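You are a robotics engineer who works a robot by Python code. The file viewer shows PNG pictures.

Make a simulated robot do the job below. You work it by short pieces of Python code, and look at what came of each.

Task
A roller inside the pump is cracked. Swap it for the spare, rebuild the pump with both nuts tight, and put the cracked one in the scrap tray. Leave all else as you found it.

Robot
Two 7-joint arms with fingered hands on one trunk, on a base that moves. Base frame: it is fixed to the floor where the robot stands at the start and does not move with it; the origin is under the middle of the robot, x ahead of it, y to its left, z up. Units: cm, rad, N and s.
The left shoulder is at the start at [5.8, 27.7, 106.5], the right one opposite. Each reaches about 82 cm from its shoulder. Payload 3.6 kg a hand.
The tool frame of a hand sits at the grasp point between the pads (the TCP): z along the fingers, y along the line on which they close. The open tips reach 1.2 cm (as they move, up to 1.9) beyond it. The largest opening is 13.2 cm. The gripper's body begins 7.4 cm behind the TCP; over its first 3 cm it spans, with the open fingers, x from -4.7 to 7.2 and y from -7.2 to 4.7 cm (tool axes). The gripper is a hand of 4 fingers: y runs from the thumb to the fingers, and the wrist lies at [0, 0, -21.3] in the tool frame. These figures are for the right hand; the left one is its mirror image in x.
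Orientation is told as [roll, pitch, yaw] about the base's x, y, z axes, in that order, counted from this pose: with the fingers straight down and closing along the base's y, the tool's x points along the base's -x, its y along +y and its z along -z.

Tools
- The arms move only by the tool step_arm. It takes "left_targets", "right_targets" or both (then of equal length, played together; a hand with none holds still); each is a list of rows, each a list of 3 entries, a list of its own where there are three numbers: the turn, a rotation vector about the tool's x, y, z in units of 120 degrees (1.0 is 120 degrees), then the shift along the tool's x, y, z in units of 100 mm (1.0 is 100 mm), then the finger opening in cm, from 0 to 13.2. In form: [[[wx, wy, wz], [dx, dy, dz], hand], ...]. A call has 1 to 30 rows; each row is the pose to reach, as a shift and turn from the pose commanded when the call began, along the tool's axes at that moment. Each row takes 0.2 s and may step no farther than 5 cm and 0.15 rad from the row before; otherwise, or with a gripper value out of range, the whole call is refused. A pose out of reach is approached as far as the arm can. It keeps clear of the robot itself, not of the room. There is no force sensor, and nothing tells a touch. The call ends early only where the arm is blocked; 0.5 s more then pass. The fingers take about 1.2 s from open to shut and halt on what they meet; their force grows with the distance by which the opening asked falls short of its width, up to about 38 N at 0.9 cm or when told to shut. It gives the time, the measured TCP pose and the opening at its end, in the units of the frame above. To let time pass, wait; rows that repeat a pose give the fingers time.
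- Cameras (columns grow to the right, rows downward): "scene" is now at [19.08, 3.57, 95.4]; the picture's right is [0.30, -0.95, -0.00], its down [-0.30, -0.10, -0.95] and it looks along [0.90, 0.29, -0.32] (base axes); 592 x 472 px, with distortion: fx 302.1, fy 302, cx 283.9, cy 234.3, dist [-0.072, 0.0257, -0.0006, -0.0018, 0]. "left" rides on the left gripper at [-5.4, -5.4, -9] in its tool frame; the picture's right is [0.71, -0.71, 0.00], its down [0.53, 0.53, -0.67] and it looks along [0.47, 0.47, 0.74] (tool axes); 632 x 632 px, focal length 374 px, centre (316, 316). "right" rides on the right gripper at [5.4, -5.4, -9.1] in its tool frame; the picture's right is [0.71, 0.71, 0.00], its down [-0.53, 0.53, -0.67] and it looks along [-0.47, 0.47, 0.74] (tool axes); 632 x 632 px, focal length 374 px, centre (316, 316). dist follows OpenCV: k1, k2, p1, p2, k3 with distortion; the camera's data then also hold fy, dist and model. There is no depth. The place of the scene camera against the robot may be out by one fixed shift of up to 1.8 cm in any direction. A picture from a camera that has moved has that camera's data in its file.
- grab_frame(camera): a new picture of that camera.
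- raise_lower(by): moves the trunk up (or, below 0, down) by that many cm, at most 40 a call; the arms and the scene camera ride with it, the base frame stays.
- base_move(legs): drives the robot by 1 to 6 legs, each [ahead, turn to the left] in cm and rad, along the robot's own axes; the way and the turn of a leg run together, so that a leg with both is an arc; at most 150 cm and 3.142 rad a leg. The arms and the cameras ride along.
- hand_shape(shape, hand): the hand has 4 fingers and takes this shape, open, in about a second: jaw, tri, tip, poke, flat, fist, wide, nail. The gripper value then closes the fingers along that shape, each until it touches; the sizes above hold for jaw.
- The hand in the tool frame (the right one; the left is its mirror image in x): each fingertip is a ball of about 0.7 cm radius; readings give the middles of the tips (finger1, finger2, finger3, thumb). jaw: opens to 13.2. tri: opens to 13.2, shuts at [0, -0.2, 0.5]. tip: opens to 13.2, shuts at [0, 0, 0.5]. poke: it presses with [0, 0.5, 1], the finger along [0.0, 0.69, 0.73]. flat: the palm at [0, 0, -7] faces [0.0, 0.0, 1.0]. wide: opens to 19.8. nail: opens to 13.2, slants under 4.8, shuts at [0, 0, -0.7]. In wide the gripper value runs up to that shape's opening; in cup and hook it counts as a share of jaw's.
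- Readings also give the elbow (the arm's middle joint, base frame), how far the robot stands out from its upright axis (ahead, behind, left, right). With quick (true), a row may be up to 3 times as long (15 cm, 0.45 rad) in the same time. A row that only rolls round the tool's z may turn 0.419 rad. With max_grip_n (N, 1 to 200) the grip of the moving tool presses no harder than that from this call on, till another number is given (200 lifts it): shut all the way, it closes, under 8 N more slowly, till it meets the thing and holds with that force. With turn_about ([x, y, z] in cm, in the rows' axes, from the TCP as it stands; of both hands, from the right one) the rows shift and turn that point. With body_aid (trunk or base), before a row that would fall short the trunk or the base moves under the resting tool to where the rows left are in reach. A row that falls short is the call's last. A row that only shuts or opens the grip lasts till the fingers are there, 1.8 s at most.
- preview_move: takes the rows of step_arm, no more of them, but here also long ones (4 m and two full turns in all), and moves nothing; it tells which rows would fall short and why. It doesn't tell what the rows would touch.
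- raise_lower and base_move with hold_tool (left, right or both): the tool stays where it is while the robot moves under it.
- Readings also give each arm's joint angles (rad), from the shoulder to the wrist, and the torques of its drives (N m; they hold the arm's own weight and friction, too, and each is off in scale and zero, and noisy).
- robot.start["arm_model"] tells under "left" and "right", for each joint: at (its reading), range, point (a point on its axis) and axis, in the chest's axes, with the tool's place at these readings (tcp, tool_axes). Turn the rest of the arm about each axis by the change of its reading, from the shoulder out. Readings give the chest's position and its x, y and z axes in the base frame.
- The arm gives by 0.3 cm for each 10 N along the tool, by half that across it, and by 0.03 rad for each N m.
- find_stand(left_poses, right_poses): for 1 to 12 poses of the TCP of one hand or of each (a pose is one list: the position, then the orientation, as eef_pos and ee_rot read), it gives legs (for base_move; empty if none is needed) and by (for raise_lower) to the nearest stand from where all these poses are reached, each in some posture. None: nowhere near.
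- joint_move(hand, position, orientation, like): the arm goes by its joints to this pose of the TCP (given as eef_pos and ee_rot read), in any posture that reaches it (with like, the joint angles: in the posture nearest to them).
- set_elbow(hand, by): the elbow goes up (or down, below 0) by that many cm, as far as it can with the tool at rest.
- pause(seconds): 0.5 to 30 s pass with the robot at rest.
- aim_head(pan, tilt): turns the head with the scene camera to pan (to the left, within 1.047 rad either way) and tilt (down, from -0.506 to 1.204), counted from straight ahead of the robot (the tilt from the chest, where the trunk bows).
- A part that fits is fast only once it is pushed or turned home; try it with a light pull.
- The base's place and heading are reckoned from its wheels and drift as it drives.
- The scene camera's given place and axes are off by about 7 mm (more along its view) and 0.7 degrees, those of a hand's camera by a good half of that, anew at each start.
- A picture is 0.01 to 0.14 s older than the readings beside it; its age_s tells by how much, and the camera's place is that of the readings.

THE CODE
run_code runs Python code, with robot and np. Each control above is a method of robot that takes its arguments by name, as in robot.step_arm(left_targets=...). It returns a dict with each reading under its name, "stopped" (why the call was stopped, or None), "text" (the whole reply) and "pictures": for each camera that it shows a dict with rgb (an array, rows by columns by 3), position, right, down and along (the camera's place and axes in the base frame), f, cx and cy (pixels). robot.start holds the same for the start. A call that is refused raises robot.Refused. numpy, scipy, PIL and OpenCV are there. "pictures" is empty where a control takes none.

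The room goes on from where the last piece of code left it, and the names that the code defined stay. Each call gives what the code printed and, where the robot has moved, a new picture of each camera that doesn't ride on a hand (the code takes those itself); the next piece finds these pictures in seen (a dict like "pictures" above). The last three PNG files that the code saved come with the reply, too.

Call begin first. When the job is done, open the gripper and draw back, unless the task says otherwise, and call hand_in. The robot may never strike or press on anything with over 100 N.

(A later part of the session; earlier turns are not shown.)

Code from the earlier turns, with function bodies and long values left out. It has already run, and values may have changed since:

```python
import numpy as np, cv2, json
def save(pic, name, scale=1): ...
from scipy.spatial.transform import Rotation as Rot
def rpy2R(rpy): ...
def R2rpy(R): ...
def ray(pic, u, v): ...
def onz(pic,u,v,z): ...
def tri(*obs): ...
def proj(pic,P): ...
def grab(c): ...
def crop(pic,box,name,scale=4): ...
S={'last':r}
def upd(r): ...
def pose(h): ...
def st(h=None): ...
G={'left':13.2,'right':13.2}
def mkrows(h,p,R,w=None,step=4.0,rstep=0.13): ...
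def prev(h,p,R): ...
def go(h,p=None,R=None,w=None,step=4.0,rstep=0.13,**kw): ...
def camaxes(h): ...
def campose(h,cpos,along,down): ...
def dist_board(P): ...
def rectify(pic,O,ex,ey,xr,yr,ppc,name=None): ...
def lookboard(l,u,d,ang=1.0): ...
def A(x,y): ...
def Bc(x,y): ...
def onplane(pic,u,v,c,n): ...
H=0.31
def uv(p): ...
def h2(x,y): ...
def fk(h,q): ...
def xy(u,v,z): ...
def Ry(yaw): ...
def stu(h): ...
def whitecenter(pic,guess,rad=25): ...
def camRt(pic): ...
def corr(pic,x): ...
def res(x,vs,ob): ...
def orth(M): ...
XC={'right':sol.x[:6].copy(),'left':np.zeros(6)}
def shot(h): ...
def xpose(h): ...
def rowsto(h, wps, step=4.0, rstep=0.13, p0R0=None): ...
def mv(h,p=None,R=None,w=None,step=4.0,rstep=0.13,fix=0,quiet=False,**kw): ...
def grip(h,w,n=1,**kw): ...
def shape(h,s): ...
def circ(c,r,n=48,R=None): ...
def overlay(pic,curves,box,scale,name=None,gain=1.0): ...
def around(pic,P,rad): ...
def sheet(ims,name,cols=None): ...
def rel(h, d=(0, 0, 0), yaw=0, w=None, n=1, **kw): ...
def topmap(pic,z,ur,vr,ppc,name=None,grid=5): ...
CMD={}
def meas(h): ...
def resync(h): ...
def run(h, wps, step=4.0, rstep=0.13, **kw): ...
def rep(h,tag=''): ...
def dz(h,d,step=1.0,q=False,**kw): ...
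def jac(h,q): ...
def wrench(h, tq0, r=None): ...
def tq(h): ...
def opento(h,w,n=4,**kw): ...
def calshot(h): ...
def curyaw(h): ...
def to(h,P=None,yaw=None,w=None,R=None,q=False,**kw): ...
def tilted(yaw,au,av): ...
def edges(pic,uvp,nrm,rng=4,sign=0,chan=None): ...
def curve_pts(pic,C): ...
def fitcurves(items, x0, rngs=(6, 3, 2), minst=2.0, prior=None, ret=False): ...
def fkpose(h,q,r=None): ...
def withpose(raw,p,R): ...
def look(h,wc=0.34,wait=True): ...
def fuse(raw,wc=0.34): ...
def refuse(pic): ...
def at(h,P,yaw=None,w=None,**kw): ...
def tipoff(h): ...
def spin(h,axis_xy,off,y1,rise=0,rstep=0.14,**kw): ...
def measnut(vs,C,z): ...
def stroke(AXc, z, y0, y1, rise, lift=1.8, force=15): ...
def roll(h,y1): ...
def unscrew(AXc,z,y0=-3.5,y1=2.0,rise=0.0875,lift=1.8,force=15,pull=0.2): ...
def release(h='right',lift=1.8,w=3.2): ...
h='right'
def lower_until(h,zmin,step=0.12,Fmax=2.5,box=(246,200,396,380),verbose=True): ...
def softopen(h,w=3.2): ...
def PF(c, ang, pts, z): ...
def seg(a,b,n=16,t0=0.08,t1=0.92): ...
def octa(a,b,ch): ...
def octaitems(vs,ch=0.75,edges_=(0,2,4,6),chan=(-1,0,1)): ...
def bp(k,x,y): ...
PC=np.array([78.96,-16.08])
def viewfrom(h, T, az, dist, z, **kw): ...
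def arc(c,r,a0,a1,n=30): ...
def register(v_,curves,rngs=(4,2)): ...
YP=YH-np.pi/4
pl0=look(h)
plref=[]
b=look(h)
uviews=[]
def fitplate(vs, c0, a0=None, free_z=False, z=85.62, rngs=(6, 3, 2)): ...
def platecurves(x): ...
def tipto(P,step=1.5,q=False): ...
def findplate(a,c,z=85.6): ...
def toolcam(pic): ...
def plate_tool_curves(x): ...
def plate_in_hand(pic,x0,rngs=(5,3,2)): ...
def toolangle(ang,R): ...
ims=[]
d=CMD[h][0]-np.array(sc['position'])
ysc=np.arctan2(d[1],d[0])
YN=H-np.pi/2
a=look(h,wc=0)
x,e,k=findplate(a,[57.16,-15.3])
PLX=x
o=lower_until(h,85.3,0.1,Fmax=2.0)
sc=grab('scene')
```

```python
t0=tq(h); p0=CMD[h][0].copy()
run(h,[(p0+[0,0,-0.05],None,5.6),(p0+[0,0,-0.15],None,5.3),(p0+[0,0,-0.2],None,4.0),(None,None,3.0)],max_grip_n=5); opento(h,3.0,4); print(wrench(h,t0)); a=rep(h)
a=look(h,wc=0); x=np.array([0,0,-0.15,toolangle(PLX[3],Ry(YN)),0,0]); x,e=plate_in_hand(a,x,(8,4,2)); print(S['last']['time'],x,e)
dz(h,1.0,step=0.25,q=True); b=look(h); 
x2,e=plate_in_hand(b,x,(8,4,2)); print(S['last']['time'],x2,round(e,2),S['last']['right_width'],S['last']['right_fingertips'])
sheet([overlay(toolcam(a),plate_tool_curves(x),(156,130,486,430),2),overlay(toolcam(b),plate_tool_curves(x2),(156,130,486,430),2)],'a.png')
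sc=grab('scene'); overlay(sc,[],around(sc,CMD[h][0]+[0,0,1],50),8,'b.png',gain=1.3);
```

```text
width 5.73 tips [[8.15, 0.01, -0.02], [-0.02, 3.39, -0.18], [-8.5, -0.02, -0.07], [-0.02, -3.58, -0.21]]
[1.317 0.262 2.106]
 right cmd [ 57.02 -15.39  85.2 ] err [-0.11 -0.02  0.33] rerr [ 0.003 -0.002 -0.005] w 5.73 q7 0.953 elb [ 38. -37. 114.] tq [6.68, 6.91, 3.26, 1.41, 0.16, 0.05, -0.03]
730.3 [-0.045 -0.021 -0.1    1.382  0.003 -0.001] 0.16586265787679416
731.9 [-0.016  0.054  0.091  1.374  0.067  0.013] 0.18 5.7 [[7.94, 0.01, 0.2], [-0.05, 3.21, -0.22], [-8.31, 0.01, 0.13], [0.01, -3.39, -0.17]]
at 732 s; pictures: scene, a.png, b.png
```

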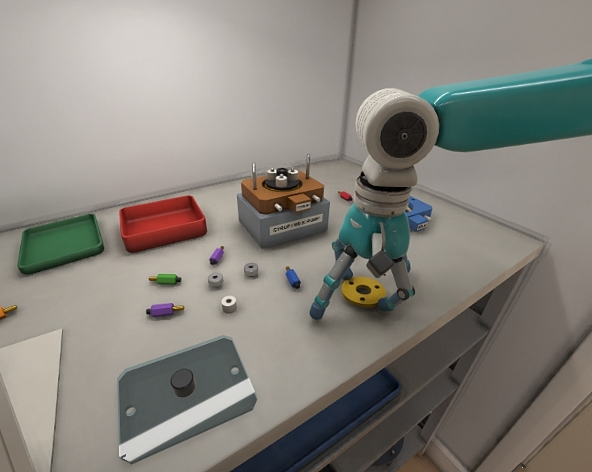

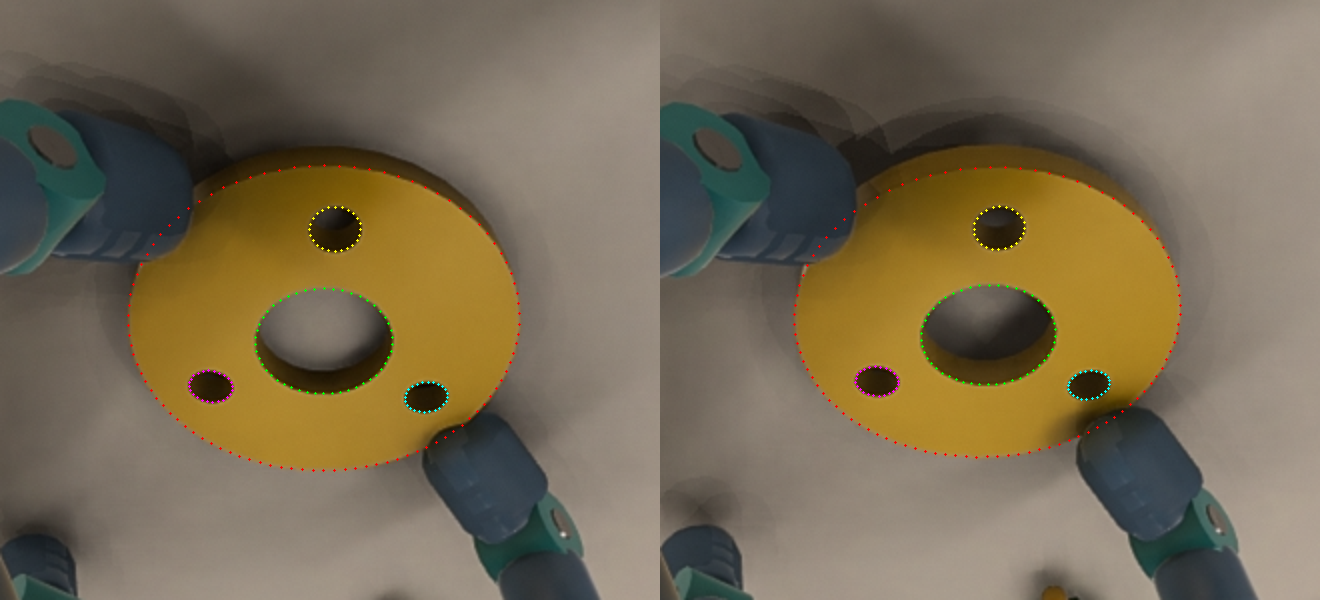

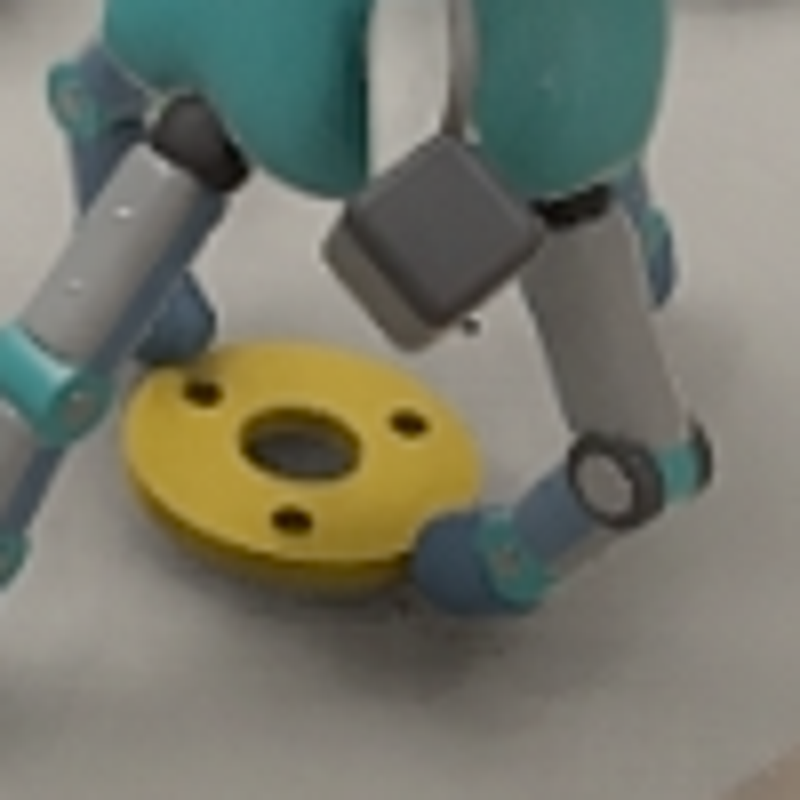

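```python
x=x2
for i in range(6):
    upd(robot.pause(seconds=4)); b=look(h); x,e=plate_in_hand(b,x,(8,4,2)); print(S['last']['time'],x,round(e,2),S['last']['right_width'],S['last']['right_fingertips'], round(b['fp'][2],2))
overlay(toolcam(b),plate_tool_curves(x),(156,130,486,430),3,'a.png');
```

```text
736.4 [-0.017  0.055  0.092  1.374  0.067  0.013] 0.18 5.7 [[7.94, 0.01, 0.2], [-0.05, 3.21, -0.22], [-8.31, 0.01, 0.13], [0.01, -3.39, -0.17]] 86.27
740.9 [-0.016  0.054  0.091  1.374  0.067  0.013] 0.18 5.7 [[7.94, 0.01, 0.2], [-0.05, 3.21, -0.22], [-8.31, 0.01, 0.13], [0.01, -3.39, -0.17]] 86.27
745.5 [-0.016  0.054  0.091  1.374  0.067  0.013] 0.18 5.7 [[7.94, 0.01, 0.2], [-0.05, 3.21, -0.22], [-8.31, 0.01, 0.13], [0.01, -3.39, -0.17]] 86.27
750.0 [-0.016  0.054  0.091  1.374  0.067  0.013] 0.18 5.7 [[7.94, 0.01, 0.2], [-0.05, 3.21, -0.22], [-8.31, 0.01, 0.13], [0.01, -3.39, -0.17]] 86.27
754.5 [-0.016  0.054  0.091  1.374  0.067  0.013] 0.18 5.7 [[7.94, 0.01, 0.2], [-0.05, 3.21, -0.22], [-8.31, 0.01, 0.13], [0.01, -3.39, -0.17]] 86.27
759.0 [-0.019  0.046 -0.044  1.373  0.067  0.018] 0.2 5.47 [[7.94, 0.01, 0.2], [0.02, 3.31, -0.44], [-8.31, 0.01, 0.13], [-0.02, -3.44, -0.32]] 86.27
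at 759 s; pictures: scene, a.png
```

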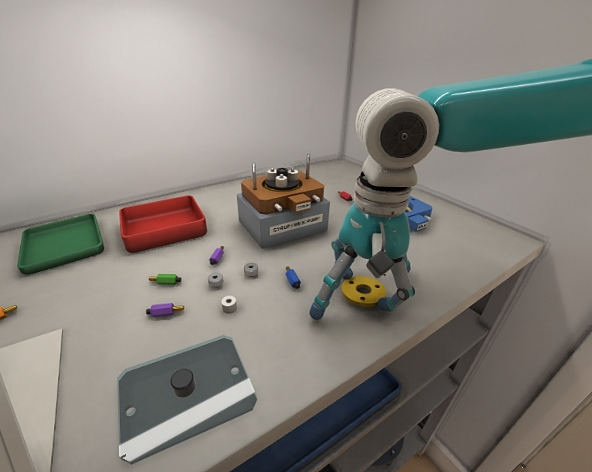

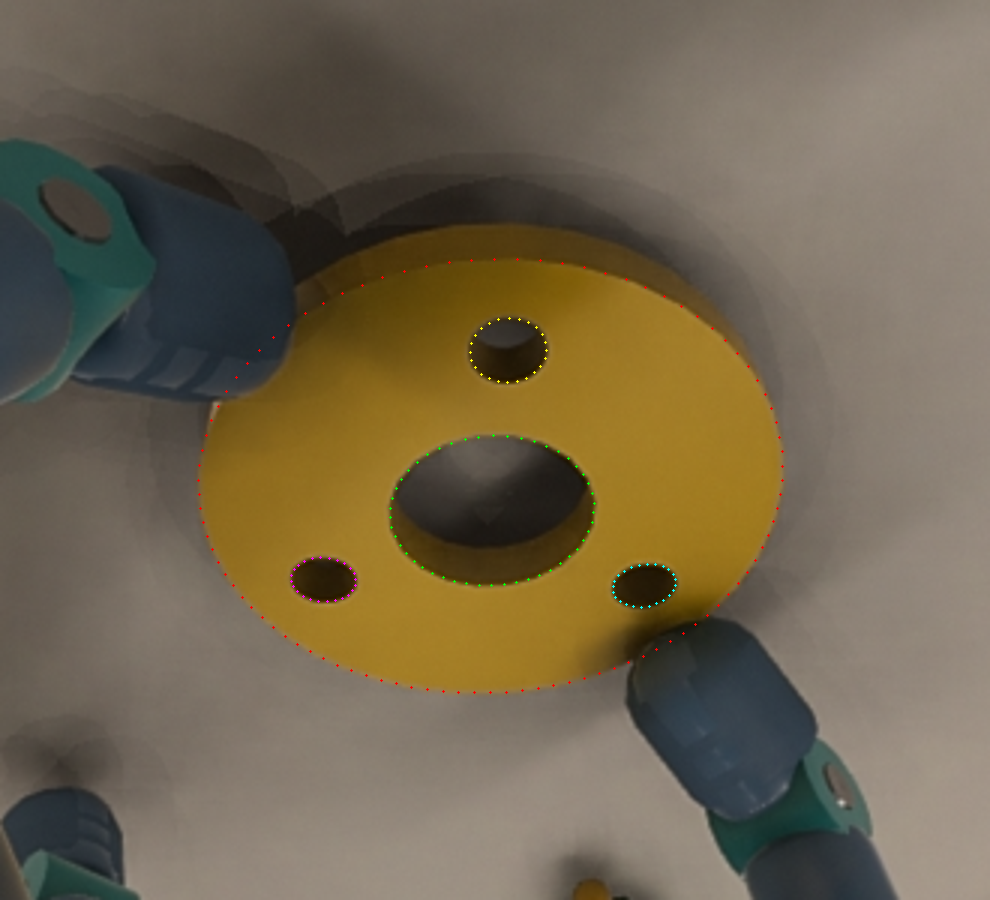

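```python
o=lower_until(h,85.4,0.1,Fmax=2.0)
run(h,[(None,None,5.9),(None,None,6.2)]); run(h,[(CMD[h][0]+[0,0,0.3],None,6.6),(CMD[h][0]+[0,0,0.7],None,7.0),(CMD[h][0]+[0,0,1.5],None,7.5)])
dz(h,2,q=True); a=look(h,wc=0); x,e,k=findplate(a,[56.94,-15.46]); print(x,e); PLX=x
overlay(a,platecurves(x),(156,100,486,430),2,'a.png')
to(h,[60,-15,103],YN,q=True); shape(h,'tip'); G[h]=13.2; opento(h,5.2,8)
# roller B lies at 145.7 deg; the thumb goes on its outer side, finger2 into the gap opposite
aB=np.radians(145.6); eB=np.array([np.cos(aB),np.sin(aB)])
YR=H+aB+np.pi-np.pi/2-2*np.pi; print(YR,uv(Ry(YR)[:,1]))
RC=PC+eB*0.95
at(h,[*RC,103],YR,q=True); at(h,[*RC,99.5],YR); a=look(h); save(a,'b.png',1.7)
```

```text
z 86.1 err [-0.2  -0.09  0.1 ] F [-0.1  0.2  1. ] w 5.47
  z 86.0 err [-0.12 -0.1   0.08] F [-0.3 -0.2  1.2] w 5.47
  z 85.9 err [-0.17 -0.1   0.12] F [-0.3 -0.1  0.7] w 5.44
  z 85.8 err [-0.15 -0.1   0.14] F [ 0.1  0.3 -0.6] w 5.44
  z 85.7 err [-0.12 -0.06  0.19] F [-0.3 -0.2  1.3] w 5.44
  z 85.6 err [-0.1  -0.12  0.26] F [-1.2 -0.2  4. ] w 5.47
[ 56.874 -15.517  85.646   0.196] 0.09475308908103103
width 5.22 tips [[9.31, 0.08, -0.62], [0.04, 3.26, 0.5], [-9.29, 0.0, -0.7], [-0.03, -3.32, 0.53]]
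-1.8611895894809454 [ 0.825 -0.565  0.   ]
 right cmd [ 78.24 -15.43  99.44] err [-0.14 -0.1  -0.07] rerr [ 0.004  0.    -0.001] w 5.22 q7 1.084 elb [ 51. -26. 119.] tq [14.77, 6.79, 4.76, 1.57, 0.0, 0.15, -0.02]
at 774 s; pictures: scene, a.png, b.png
```

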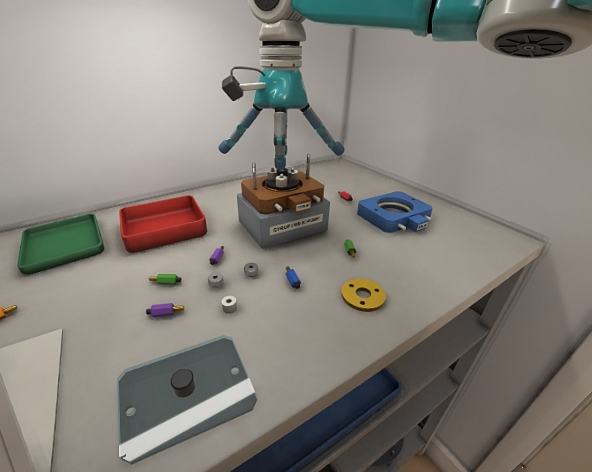

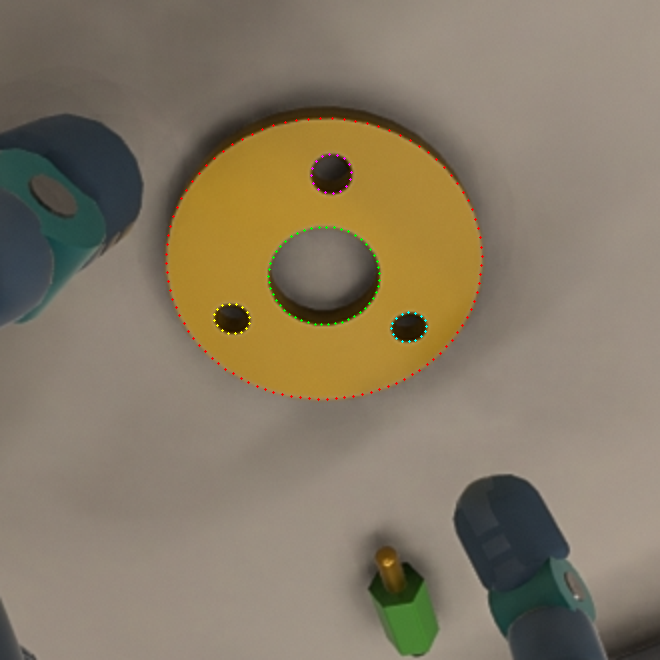

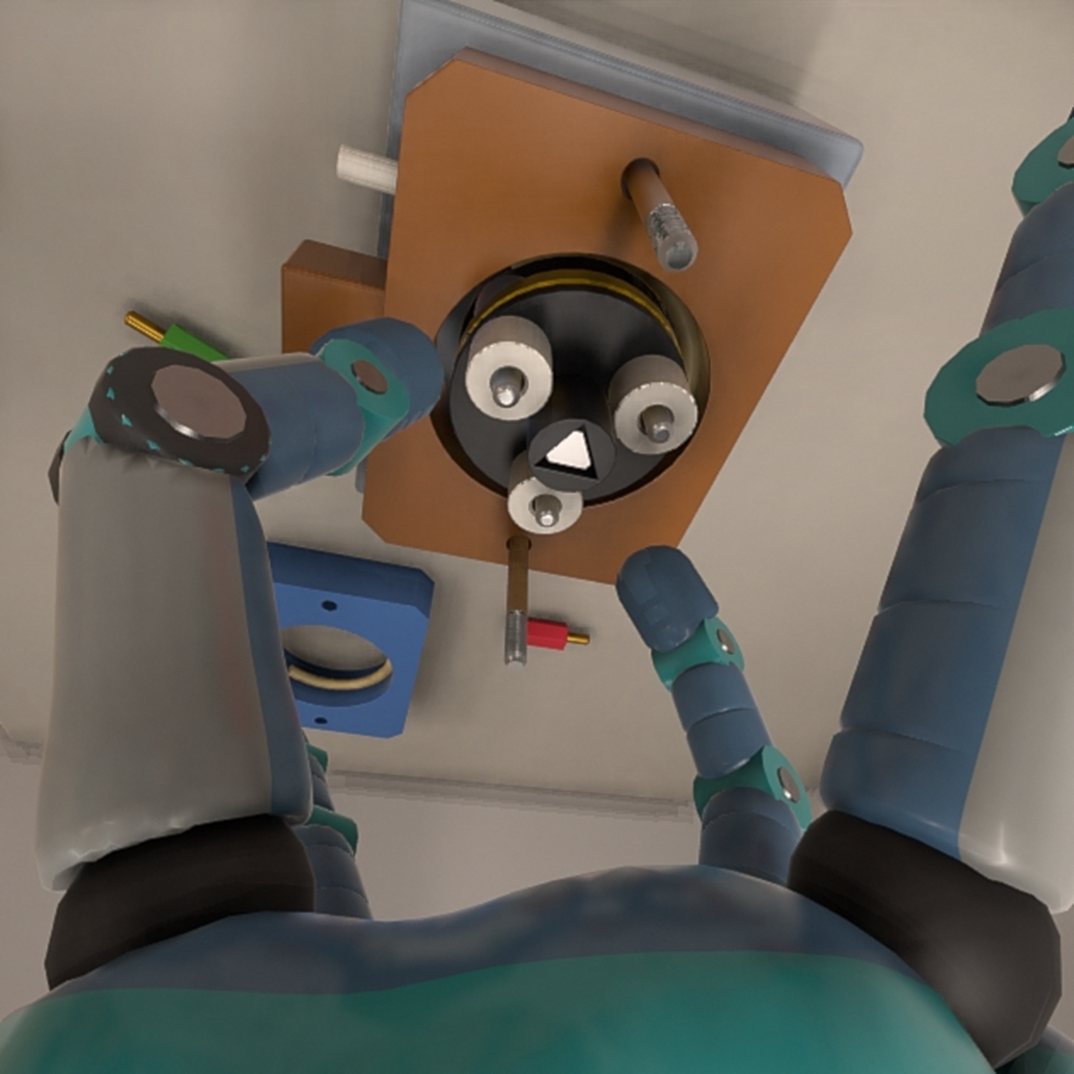

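```python
def rotor_curves(c,ang,R=np.eye(3),zr=-0.65,which='all'):
    # c: middle of the hub's top; R: columns x,y,up of the rotor's frame
    c=np.array(c,float); out=[]
    for k in range(3):
        t=ang+k*2*np.pi/3; out.append(circ(c+R@np.array([2.05*np.cos(t),2.05*np.sin(t),zr]),0.94,48,R))
    out.append(circ(c,1.0,48,R))
    V=[c+R@np.array([0.88*np.cos(ang+np.pi/3+k*2*np.pi/3),0.88*np.sin(ang+np.pi/3+k*2*np.pi/3),0]) for k in range(3)]
    out+=[seg(V[k],V[(k+1)%3],10,0.12,0.88) for k in range(3)]
    out.append(circ(c+R@np.array([0,0,-2.0]),3.0,96,R))
    return out
x,e,k=fitcurves([(v_,lambda x,i=i:rotor_curves(xy(*x[:3]),x[3]+H,zr=x[4])[i],0,None) for v_ in [a]+uviews for i in range(7)],[*PC,96.35,aB,-0.65],rngs=(4,2,1.5)); print(x,np.degrees(x[3]),e,k); ROT0=x
ims=[overlay(a,rotor_curves(xy(*x[:3]),x[3]+H,zr=x[4]),around(a,xy(*PC,95.3),90),3.6,gain=1.4)]
at(h,[*RC,95.72],YR,step=0.6); t0=tq(h); b=look(h)
ims.append(overlay(b,rotor_curves(xy(*x[:3]),x[3]+H,zr=x[4]),around(b,xy(*PC,95.3),120),2.7,gain=1.4))
sheet(ims,'a.png')
```

```text
[ 78.941 -16.157  96.322   2.54   -0.66 ] 145.52610822533438 0.5391144432225552 644
 right cmd [ 78.24 -15.43  95.66] err [ 0.05 -0.18  0.05] rerr [ 0.005  0.    -0.001] w 5.22 q7 1.063 elb [ 51. -26. 118.] tq [14.84, 6.38, 4.83, 1.44, 0.0, 0.04, 0.0]
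at 776 s; pictures: scene, a.png
```

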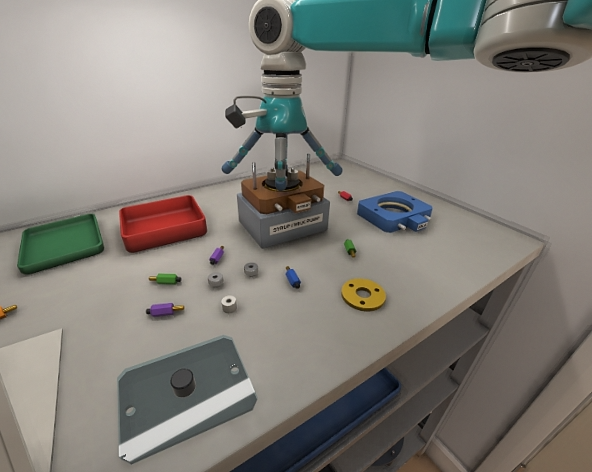

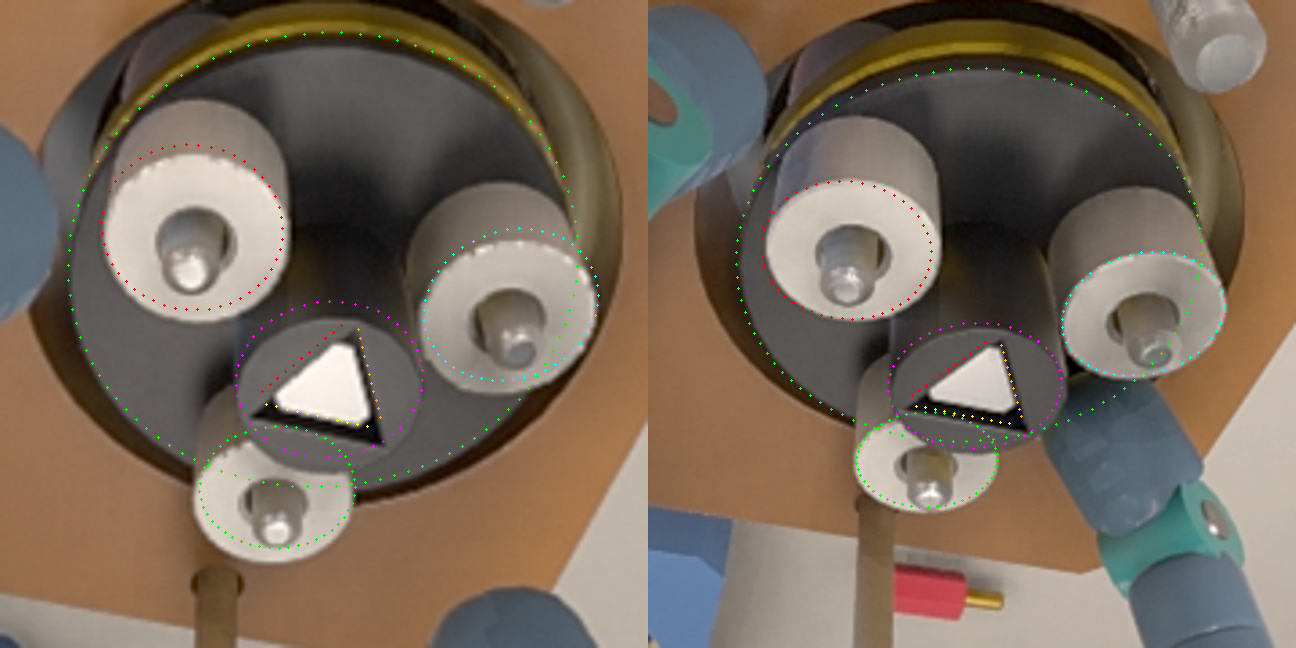

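```python
def rotor_tool_curves(x):
    R=Rot.from_rotvec([x[4],x[5],0]).as_matrix()@np.diag([1,-1,-1.])
    return rotor_curves(x[:3],x[3],R)
def rotor_in_hand(pic,x0,rngs=(5,3,2)):
    t=toolcam(pic)
    x,e,k=fitcurves([(t,lambda x,i=i:rotor_tool_curves(x)[i],0,None) for i in range(8)],x0,rngs=rngs,minst=2); return x,e
run(h,[(None,None,4.8),(None,None,4.4),(None,None,4.0),(None,None,2.5)],max_grip_n=8); opento(h,2.5,5); print(wrench(h,t0))
ro0=look(h); ROTCMD=CMD[h]
x0=np.r_[b['fR'].T@(xy(*ROT0[:3])-b['fp']),-toolangle(ROT0[3],b['fR']),0,0]; print(x0)
xr,e=rotor_in_hand(ro0,x0); print(xr,e)
dz(h,0.5,step=0.17); print(wrench(h,t0)); c=look(h); x2,e=rotor_in_hand(c,xr); print(x2,e)
sheet([overlay(toolcam(ro0),rotor_tool_curves(xr),(200,170,480,450),2.6,gain=1.4),overlay(toolcam(c),rotor_tool_curves(x2),(200,170,480,450),2.6,gain=1.4)],'a.png')
sc=grab('scene'); overlay(sc,[],(243,135,325,210),10,'b.png',gain=1.3);
```

```text
width 3.59 tips [[8.29, -0.02, 0.09], [-0.08, 2.26, 0.43], [-7.5, 0.0, 0.43], [0.0, -2.47, 0.49]]
[ 0.558  0.385 -0.458]
[-0.088  0.903 -0.595  1.57   0.     0.   ]
[-0.095  0.871 -0.711  1.558  0.025 -0.018] 0.38604804276196486
 right cmd [ 78.24 -15.43  96.16] err [-0.06 -0.14 -0.05] rerr [ 0.004 -0.001 -0.001] w 3.64 q7 1.065 elb [ 51. -26. 119.] tq [15.41, 6.96, 4.83, 1.36, 0.05, 0.07, 0.06]
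[-0.032  0.087 -0.85 ]
[-0.124  0.925 -0.697  1.555  0.041 -0.008] 0.4067546044177899
at 787 s; pictures: scene, a.png, b.png
```

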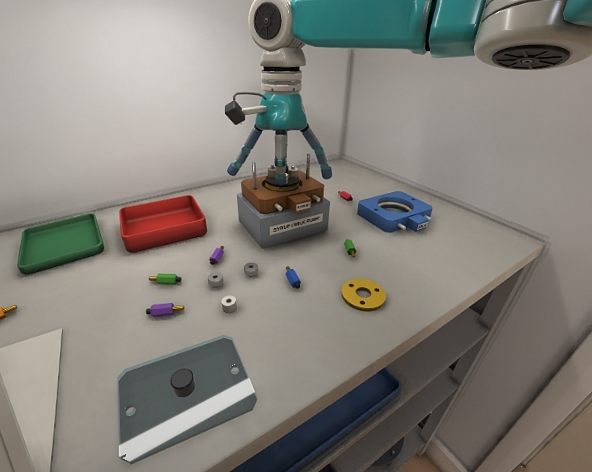

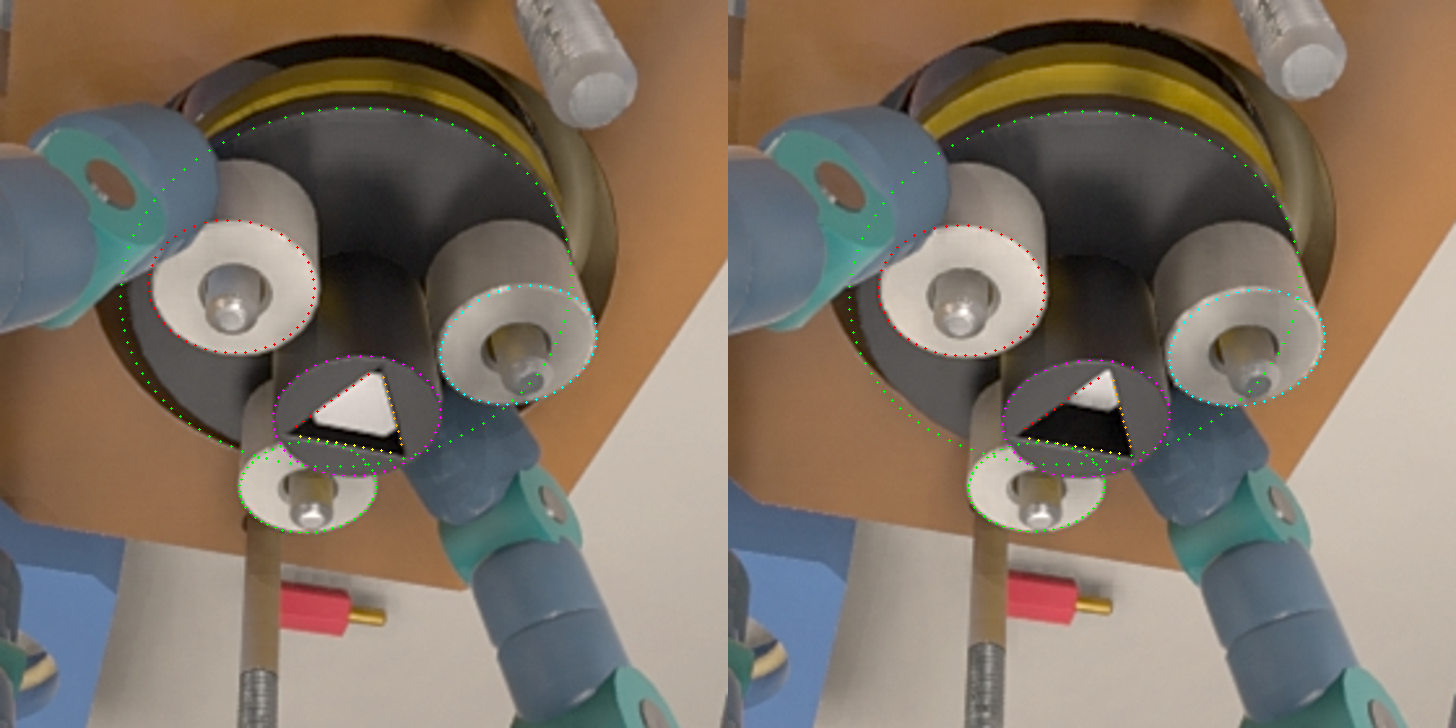

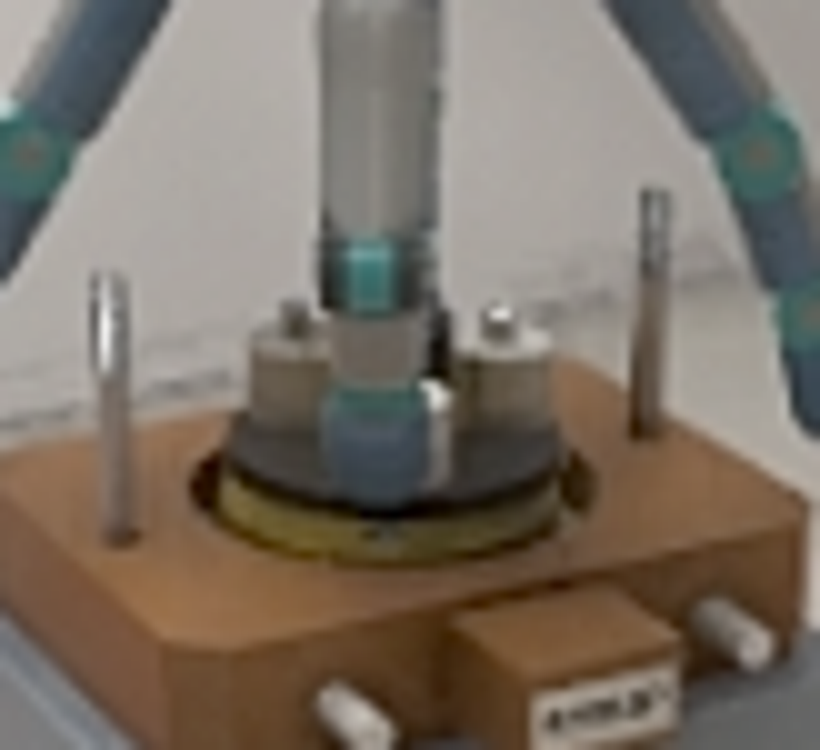

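```python
rotref=[]; x=x2
for i in range(5):
    dz(h,0.55,step=0.28,q=True); a=look(h,wait=False); F=wrench(h,t0); rotref.append(a); x,e=rotor_in_hand(a,x); print(round(CMD[h][0][2],2),np.round(F,1),x,round(e,2),S['last']['right_fingertips'])
    if np.linalg.norm(F)>5: break
sheet([overlay(toolcam(v_),rotor_tool_curves(x),(200,130,480,450),2.4,gain=1.4) for v_ in (rotref[2],rotref[-1])],'a.png')
sc=grab('scene'); overlay(sc,[],(243,125,325,210),10,'b.png',gain=1.3);
```

```text
96.71 [ 0.7 -0.3 -0.7] [-0.127  0.94  -0.69   1.556  0.043 -0.004] 0.4 [[8.29, -0.02, 0.09], [-0.01, 2.4, 0.49], [-7.5, 0.0, 0.43], [0.0, -2.39, 0.4]]
97.26 [ 1.6  0.7 -2. ] [-0.177  0.941 -0.691  1.553  0.043  0.072] 0.51 [[8.29, -0.02, 0.09], [-0.01, 2.4, 0.49], [-7.5, 0.0, 0.43], [0.0, -2.39, 0.4]]
97.81 [ 1.2 -0.3 -2.3] [-0.159  0.942 -0.686  1.559  0.034  0.028] 0.39 [[8.29, -0.02, 0.09], [-0.01, 2.4, 0.49], [-7.5, 0.0, 0.43], [0.0, -2.39, 0.4]]
98.36 [-0.2  0.3 -1.2] [-0.15   0.949 -0.677  1.556  0.043 -0.004] 0.48 [[8.29, -0.02, 0.09], [-0.01, 2.4, 0.49], [-7.5, 0.0, 0.43], [0.0, -2.39, 0.4]]
98.91 [ 0.6  0.2 -2. ] [-0.155  0.956 -0.672  1.558  0.04  -0.   ] 0.42 [[8.29, -0.02, 0.09], [-0.01, 2.4, 0.49], [-7.5, 0.0, 0.43], [0.0, -2.39, 0.4]]
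at 795 s; pictures: scene, a.png, b.png
```

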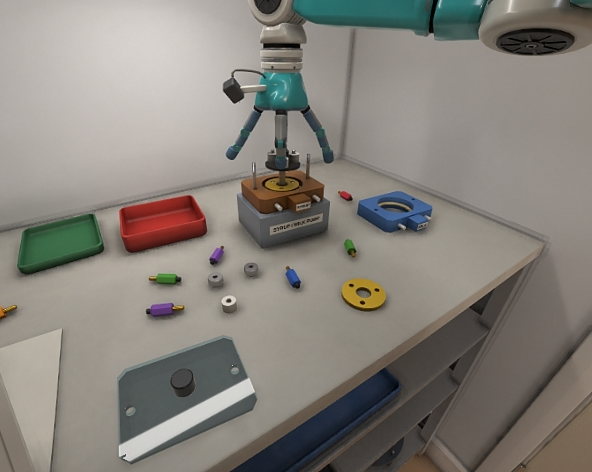

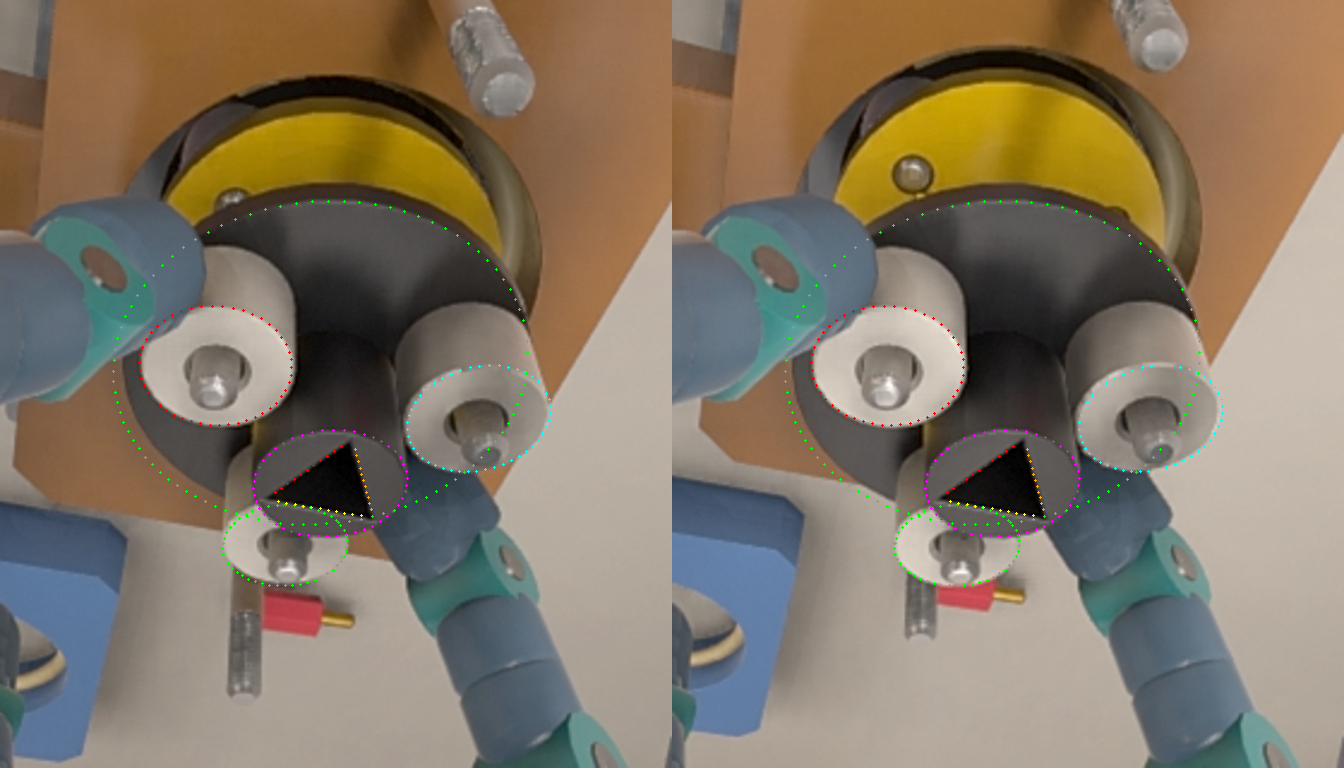

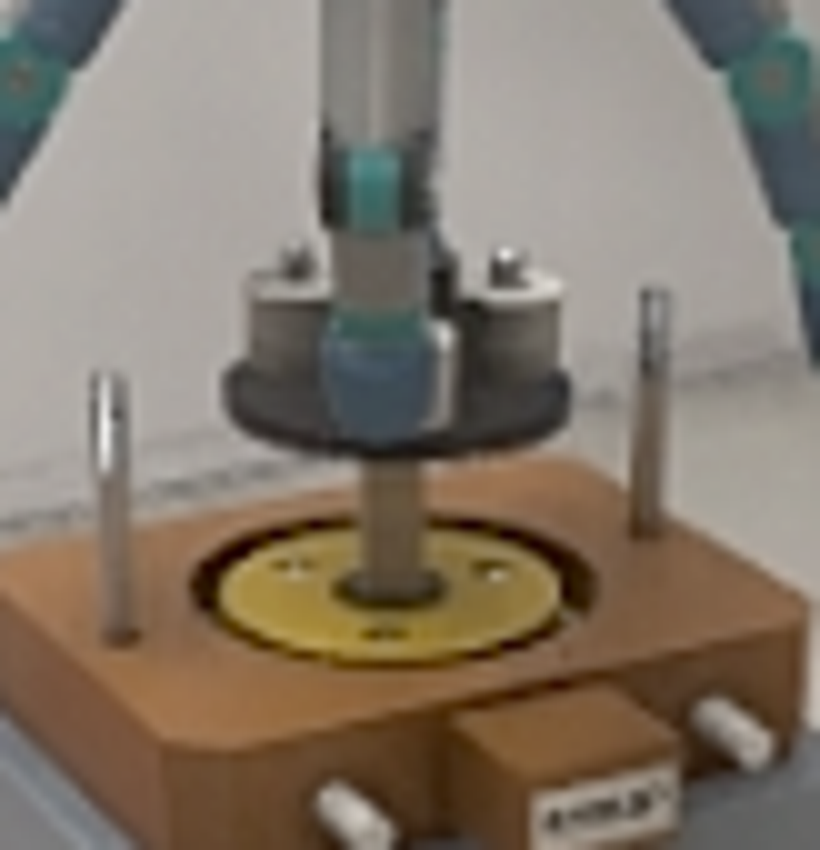

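```python
dz(h,2.3,step=0.8,q=True); a=look(h,wait=False); rotref.append(a)
to(h,[69,-19,101],YR,q=True,step=2); to(h,[60,-25,93],YR,step=2); to(h,[55.5,-28.5,89.5],YR,step=2)
a=look(h,wait=False); x,e=rotor_in_hand(a,x); print(x,e)
to(h,[55.5,-28.5,87.3],YR,step=0.8)
o=lower_until(h,86.4,0.1,Fmax=2.2); x,e=rotor_in_hand(o[-1],x); print(x,e)
overlay(toolcam(o[-1]),rotor_tool_curves(x),(200,130,480,450),2.6,'a.png',gain=1.4);
```

```text
right cmd [ 60. -25.  93.] err [-0.13 -0.24  0.  ] rerr [ 0.005 -0.003 -0.   ] w 2.49 q7 1.251 elb [ 36. -40. 120.] tq [9.44, 9.39, 5.44, 0.72, 0.13, -0.06, 0.02]
 right cmd [ 55.5 -28.5  89.5] err [-0.05 -0.17  0.08] rerr [ 0.005 -0.001 -0.001] w 2.49 q7 1.203 elb [ 31. -42. 121.] tq [6.84, 10.95, 5.36, 0.38, 0.07, -0.01, -0.03]
[-0.095  0.902 -0.57   1.429  0.063  0.012] 0.30502140309644166
 right cmd [ 55.5 -28.5  87.3] err [-0.13 -0.17  0.06] rerr [ 0.005  0.    -0.001] w 2.49 q7 1.199 elb [ 32. -41. 120.] tq [6.65, 10.81, 5.14, 1.03, 0.01, 0.05, 0.08]
  z 87.2 err [-0.17 -0.16  0.03] F [-0.  -0.2  1. ] w 2.49
  z 87.1 err [-0.15 -0.17  0.05] F [-0.3 -0.2 -0.6] w 2.49
  z 87.0 err [-0.21 -0.05  0.03] F [ 0.  -0.3  0.7] w 2.49
  z 86.9 err [-0.11 -0.04  0.05] F [-0.1 -0.3 -0.6] w 2.49
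  z 86.8 err [-0.15 -0.16  0.08] F [-0.  0.  0.] w 2.49
  z 86.7 err [-0.18 -0.04  0.14] F [-0.2 -0.5  1. ] w 2.49
  z 86.6 err [-0.09 -0.05  0.1 ] F [-0.4  0.3  0.3] w 2.49
  z 86.5 err [-0.16 -0.09  0.08] F [ 0.1 -0.3  0.3] w 2.49
  z 86.4 err [-0.23 -0.09  0.07] F [-0.5  0.3  1.2] w 2.49
[-0.12   0.834 -0.504  1.486  0.026  0.075] 0.45222580093959924
at 809 s; pictures: scene, a.png
```

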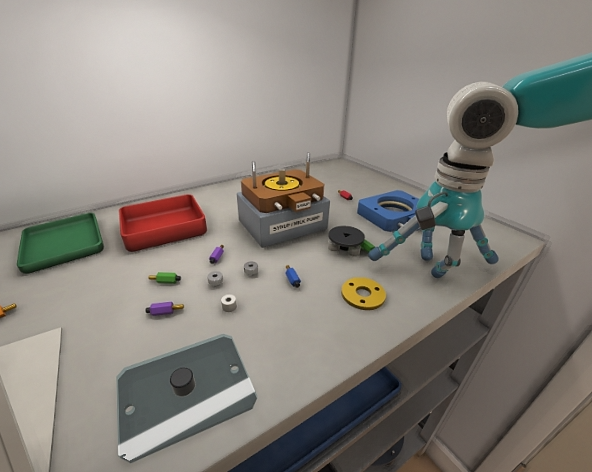

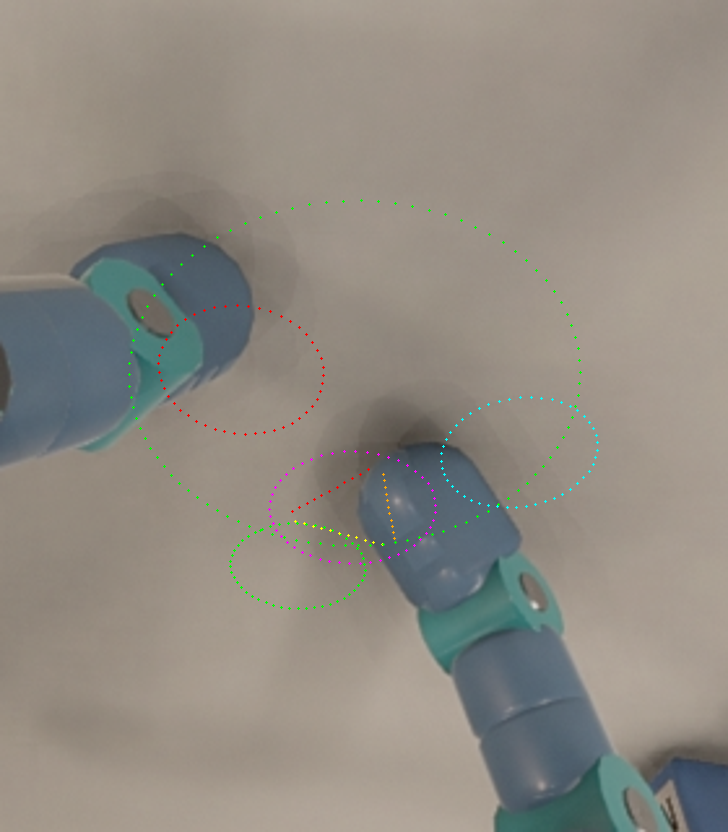

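```python
dz(h,8,q=True,step=2); shape(h,'jaw'); G[h]=13.2
to(h,[60,-22,97],YR,q=True); to(h,[62,-21,96],-0.47,q=True); d1=look(h); save(d1,'a.png',2)
to(h,[63,-21,100],-1.9,q=True); d2=look(h); save(d2,'b.png',2)
sc=grab('scene'); overlay(sc,[],(310,200,400,280),10,'c.png',gain=1.3);
overlay(rotref[-1],[],(150,130,480,450),2.4,gain=1.4).save('d.png') if False else None
```

```text
at 818 s; pictures: scene, a.png, b.png, c.png
```

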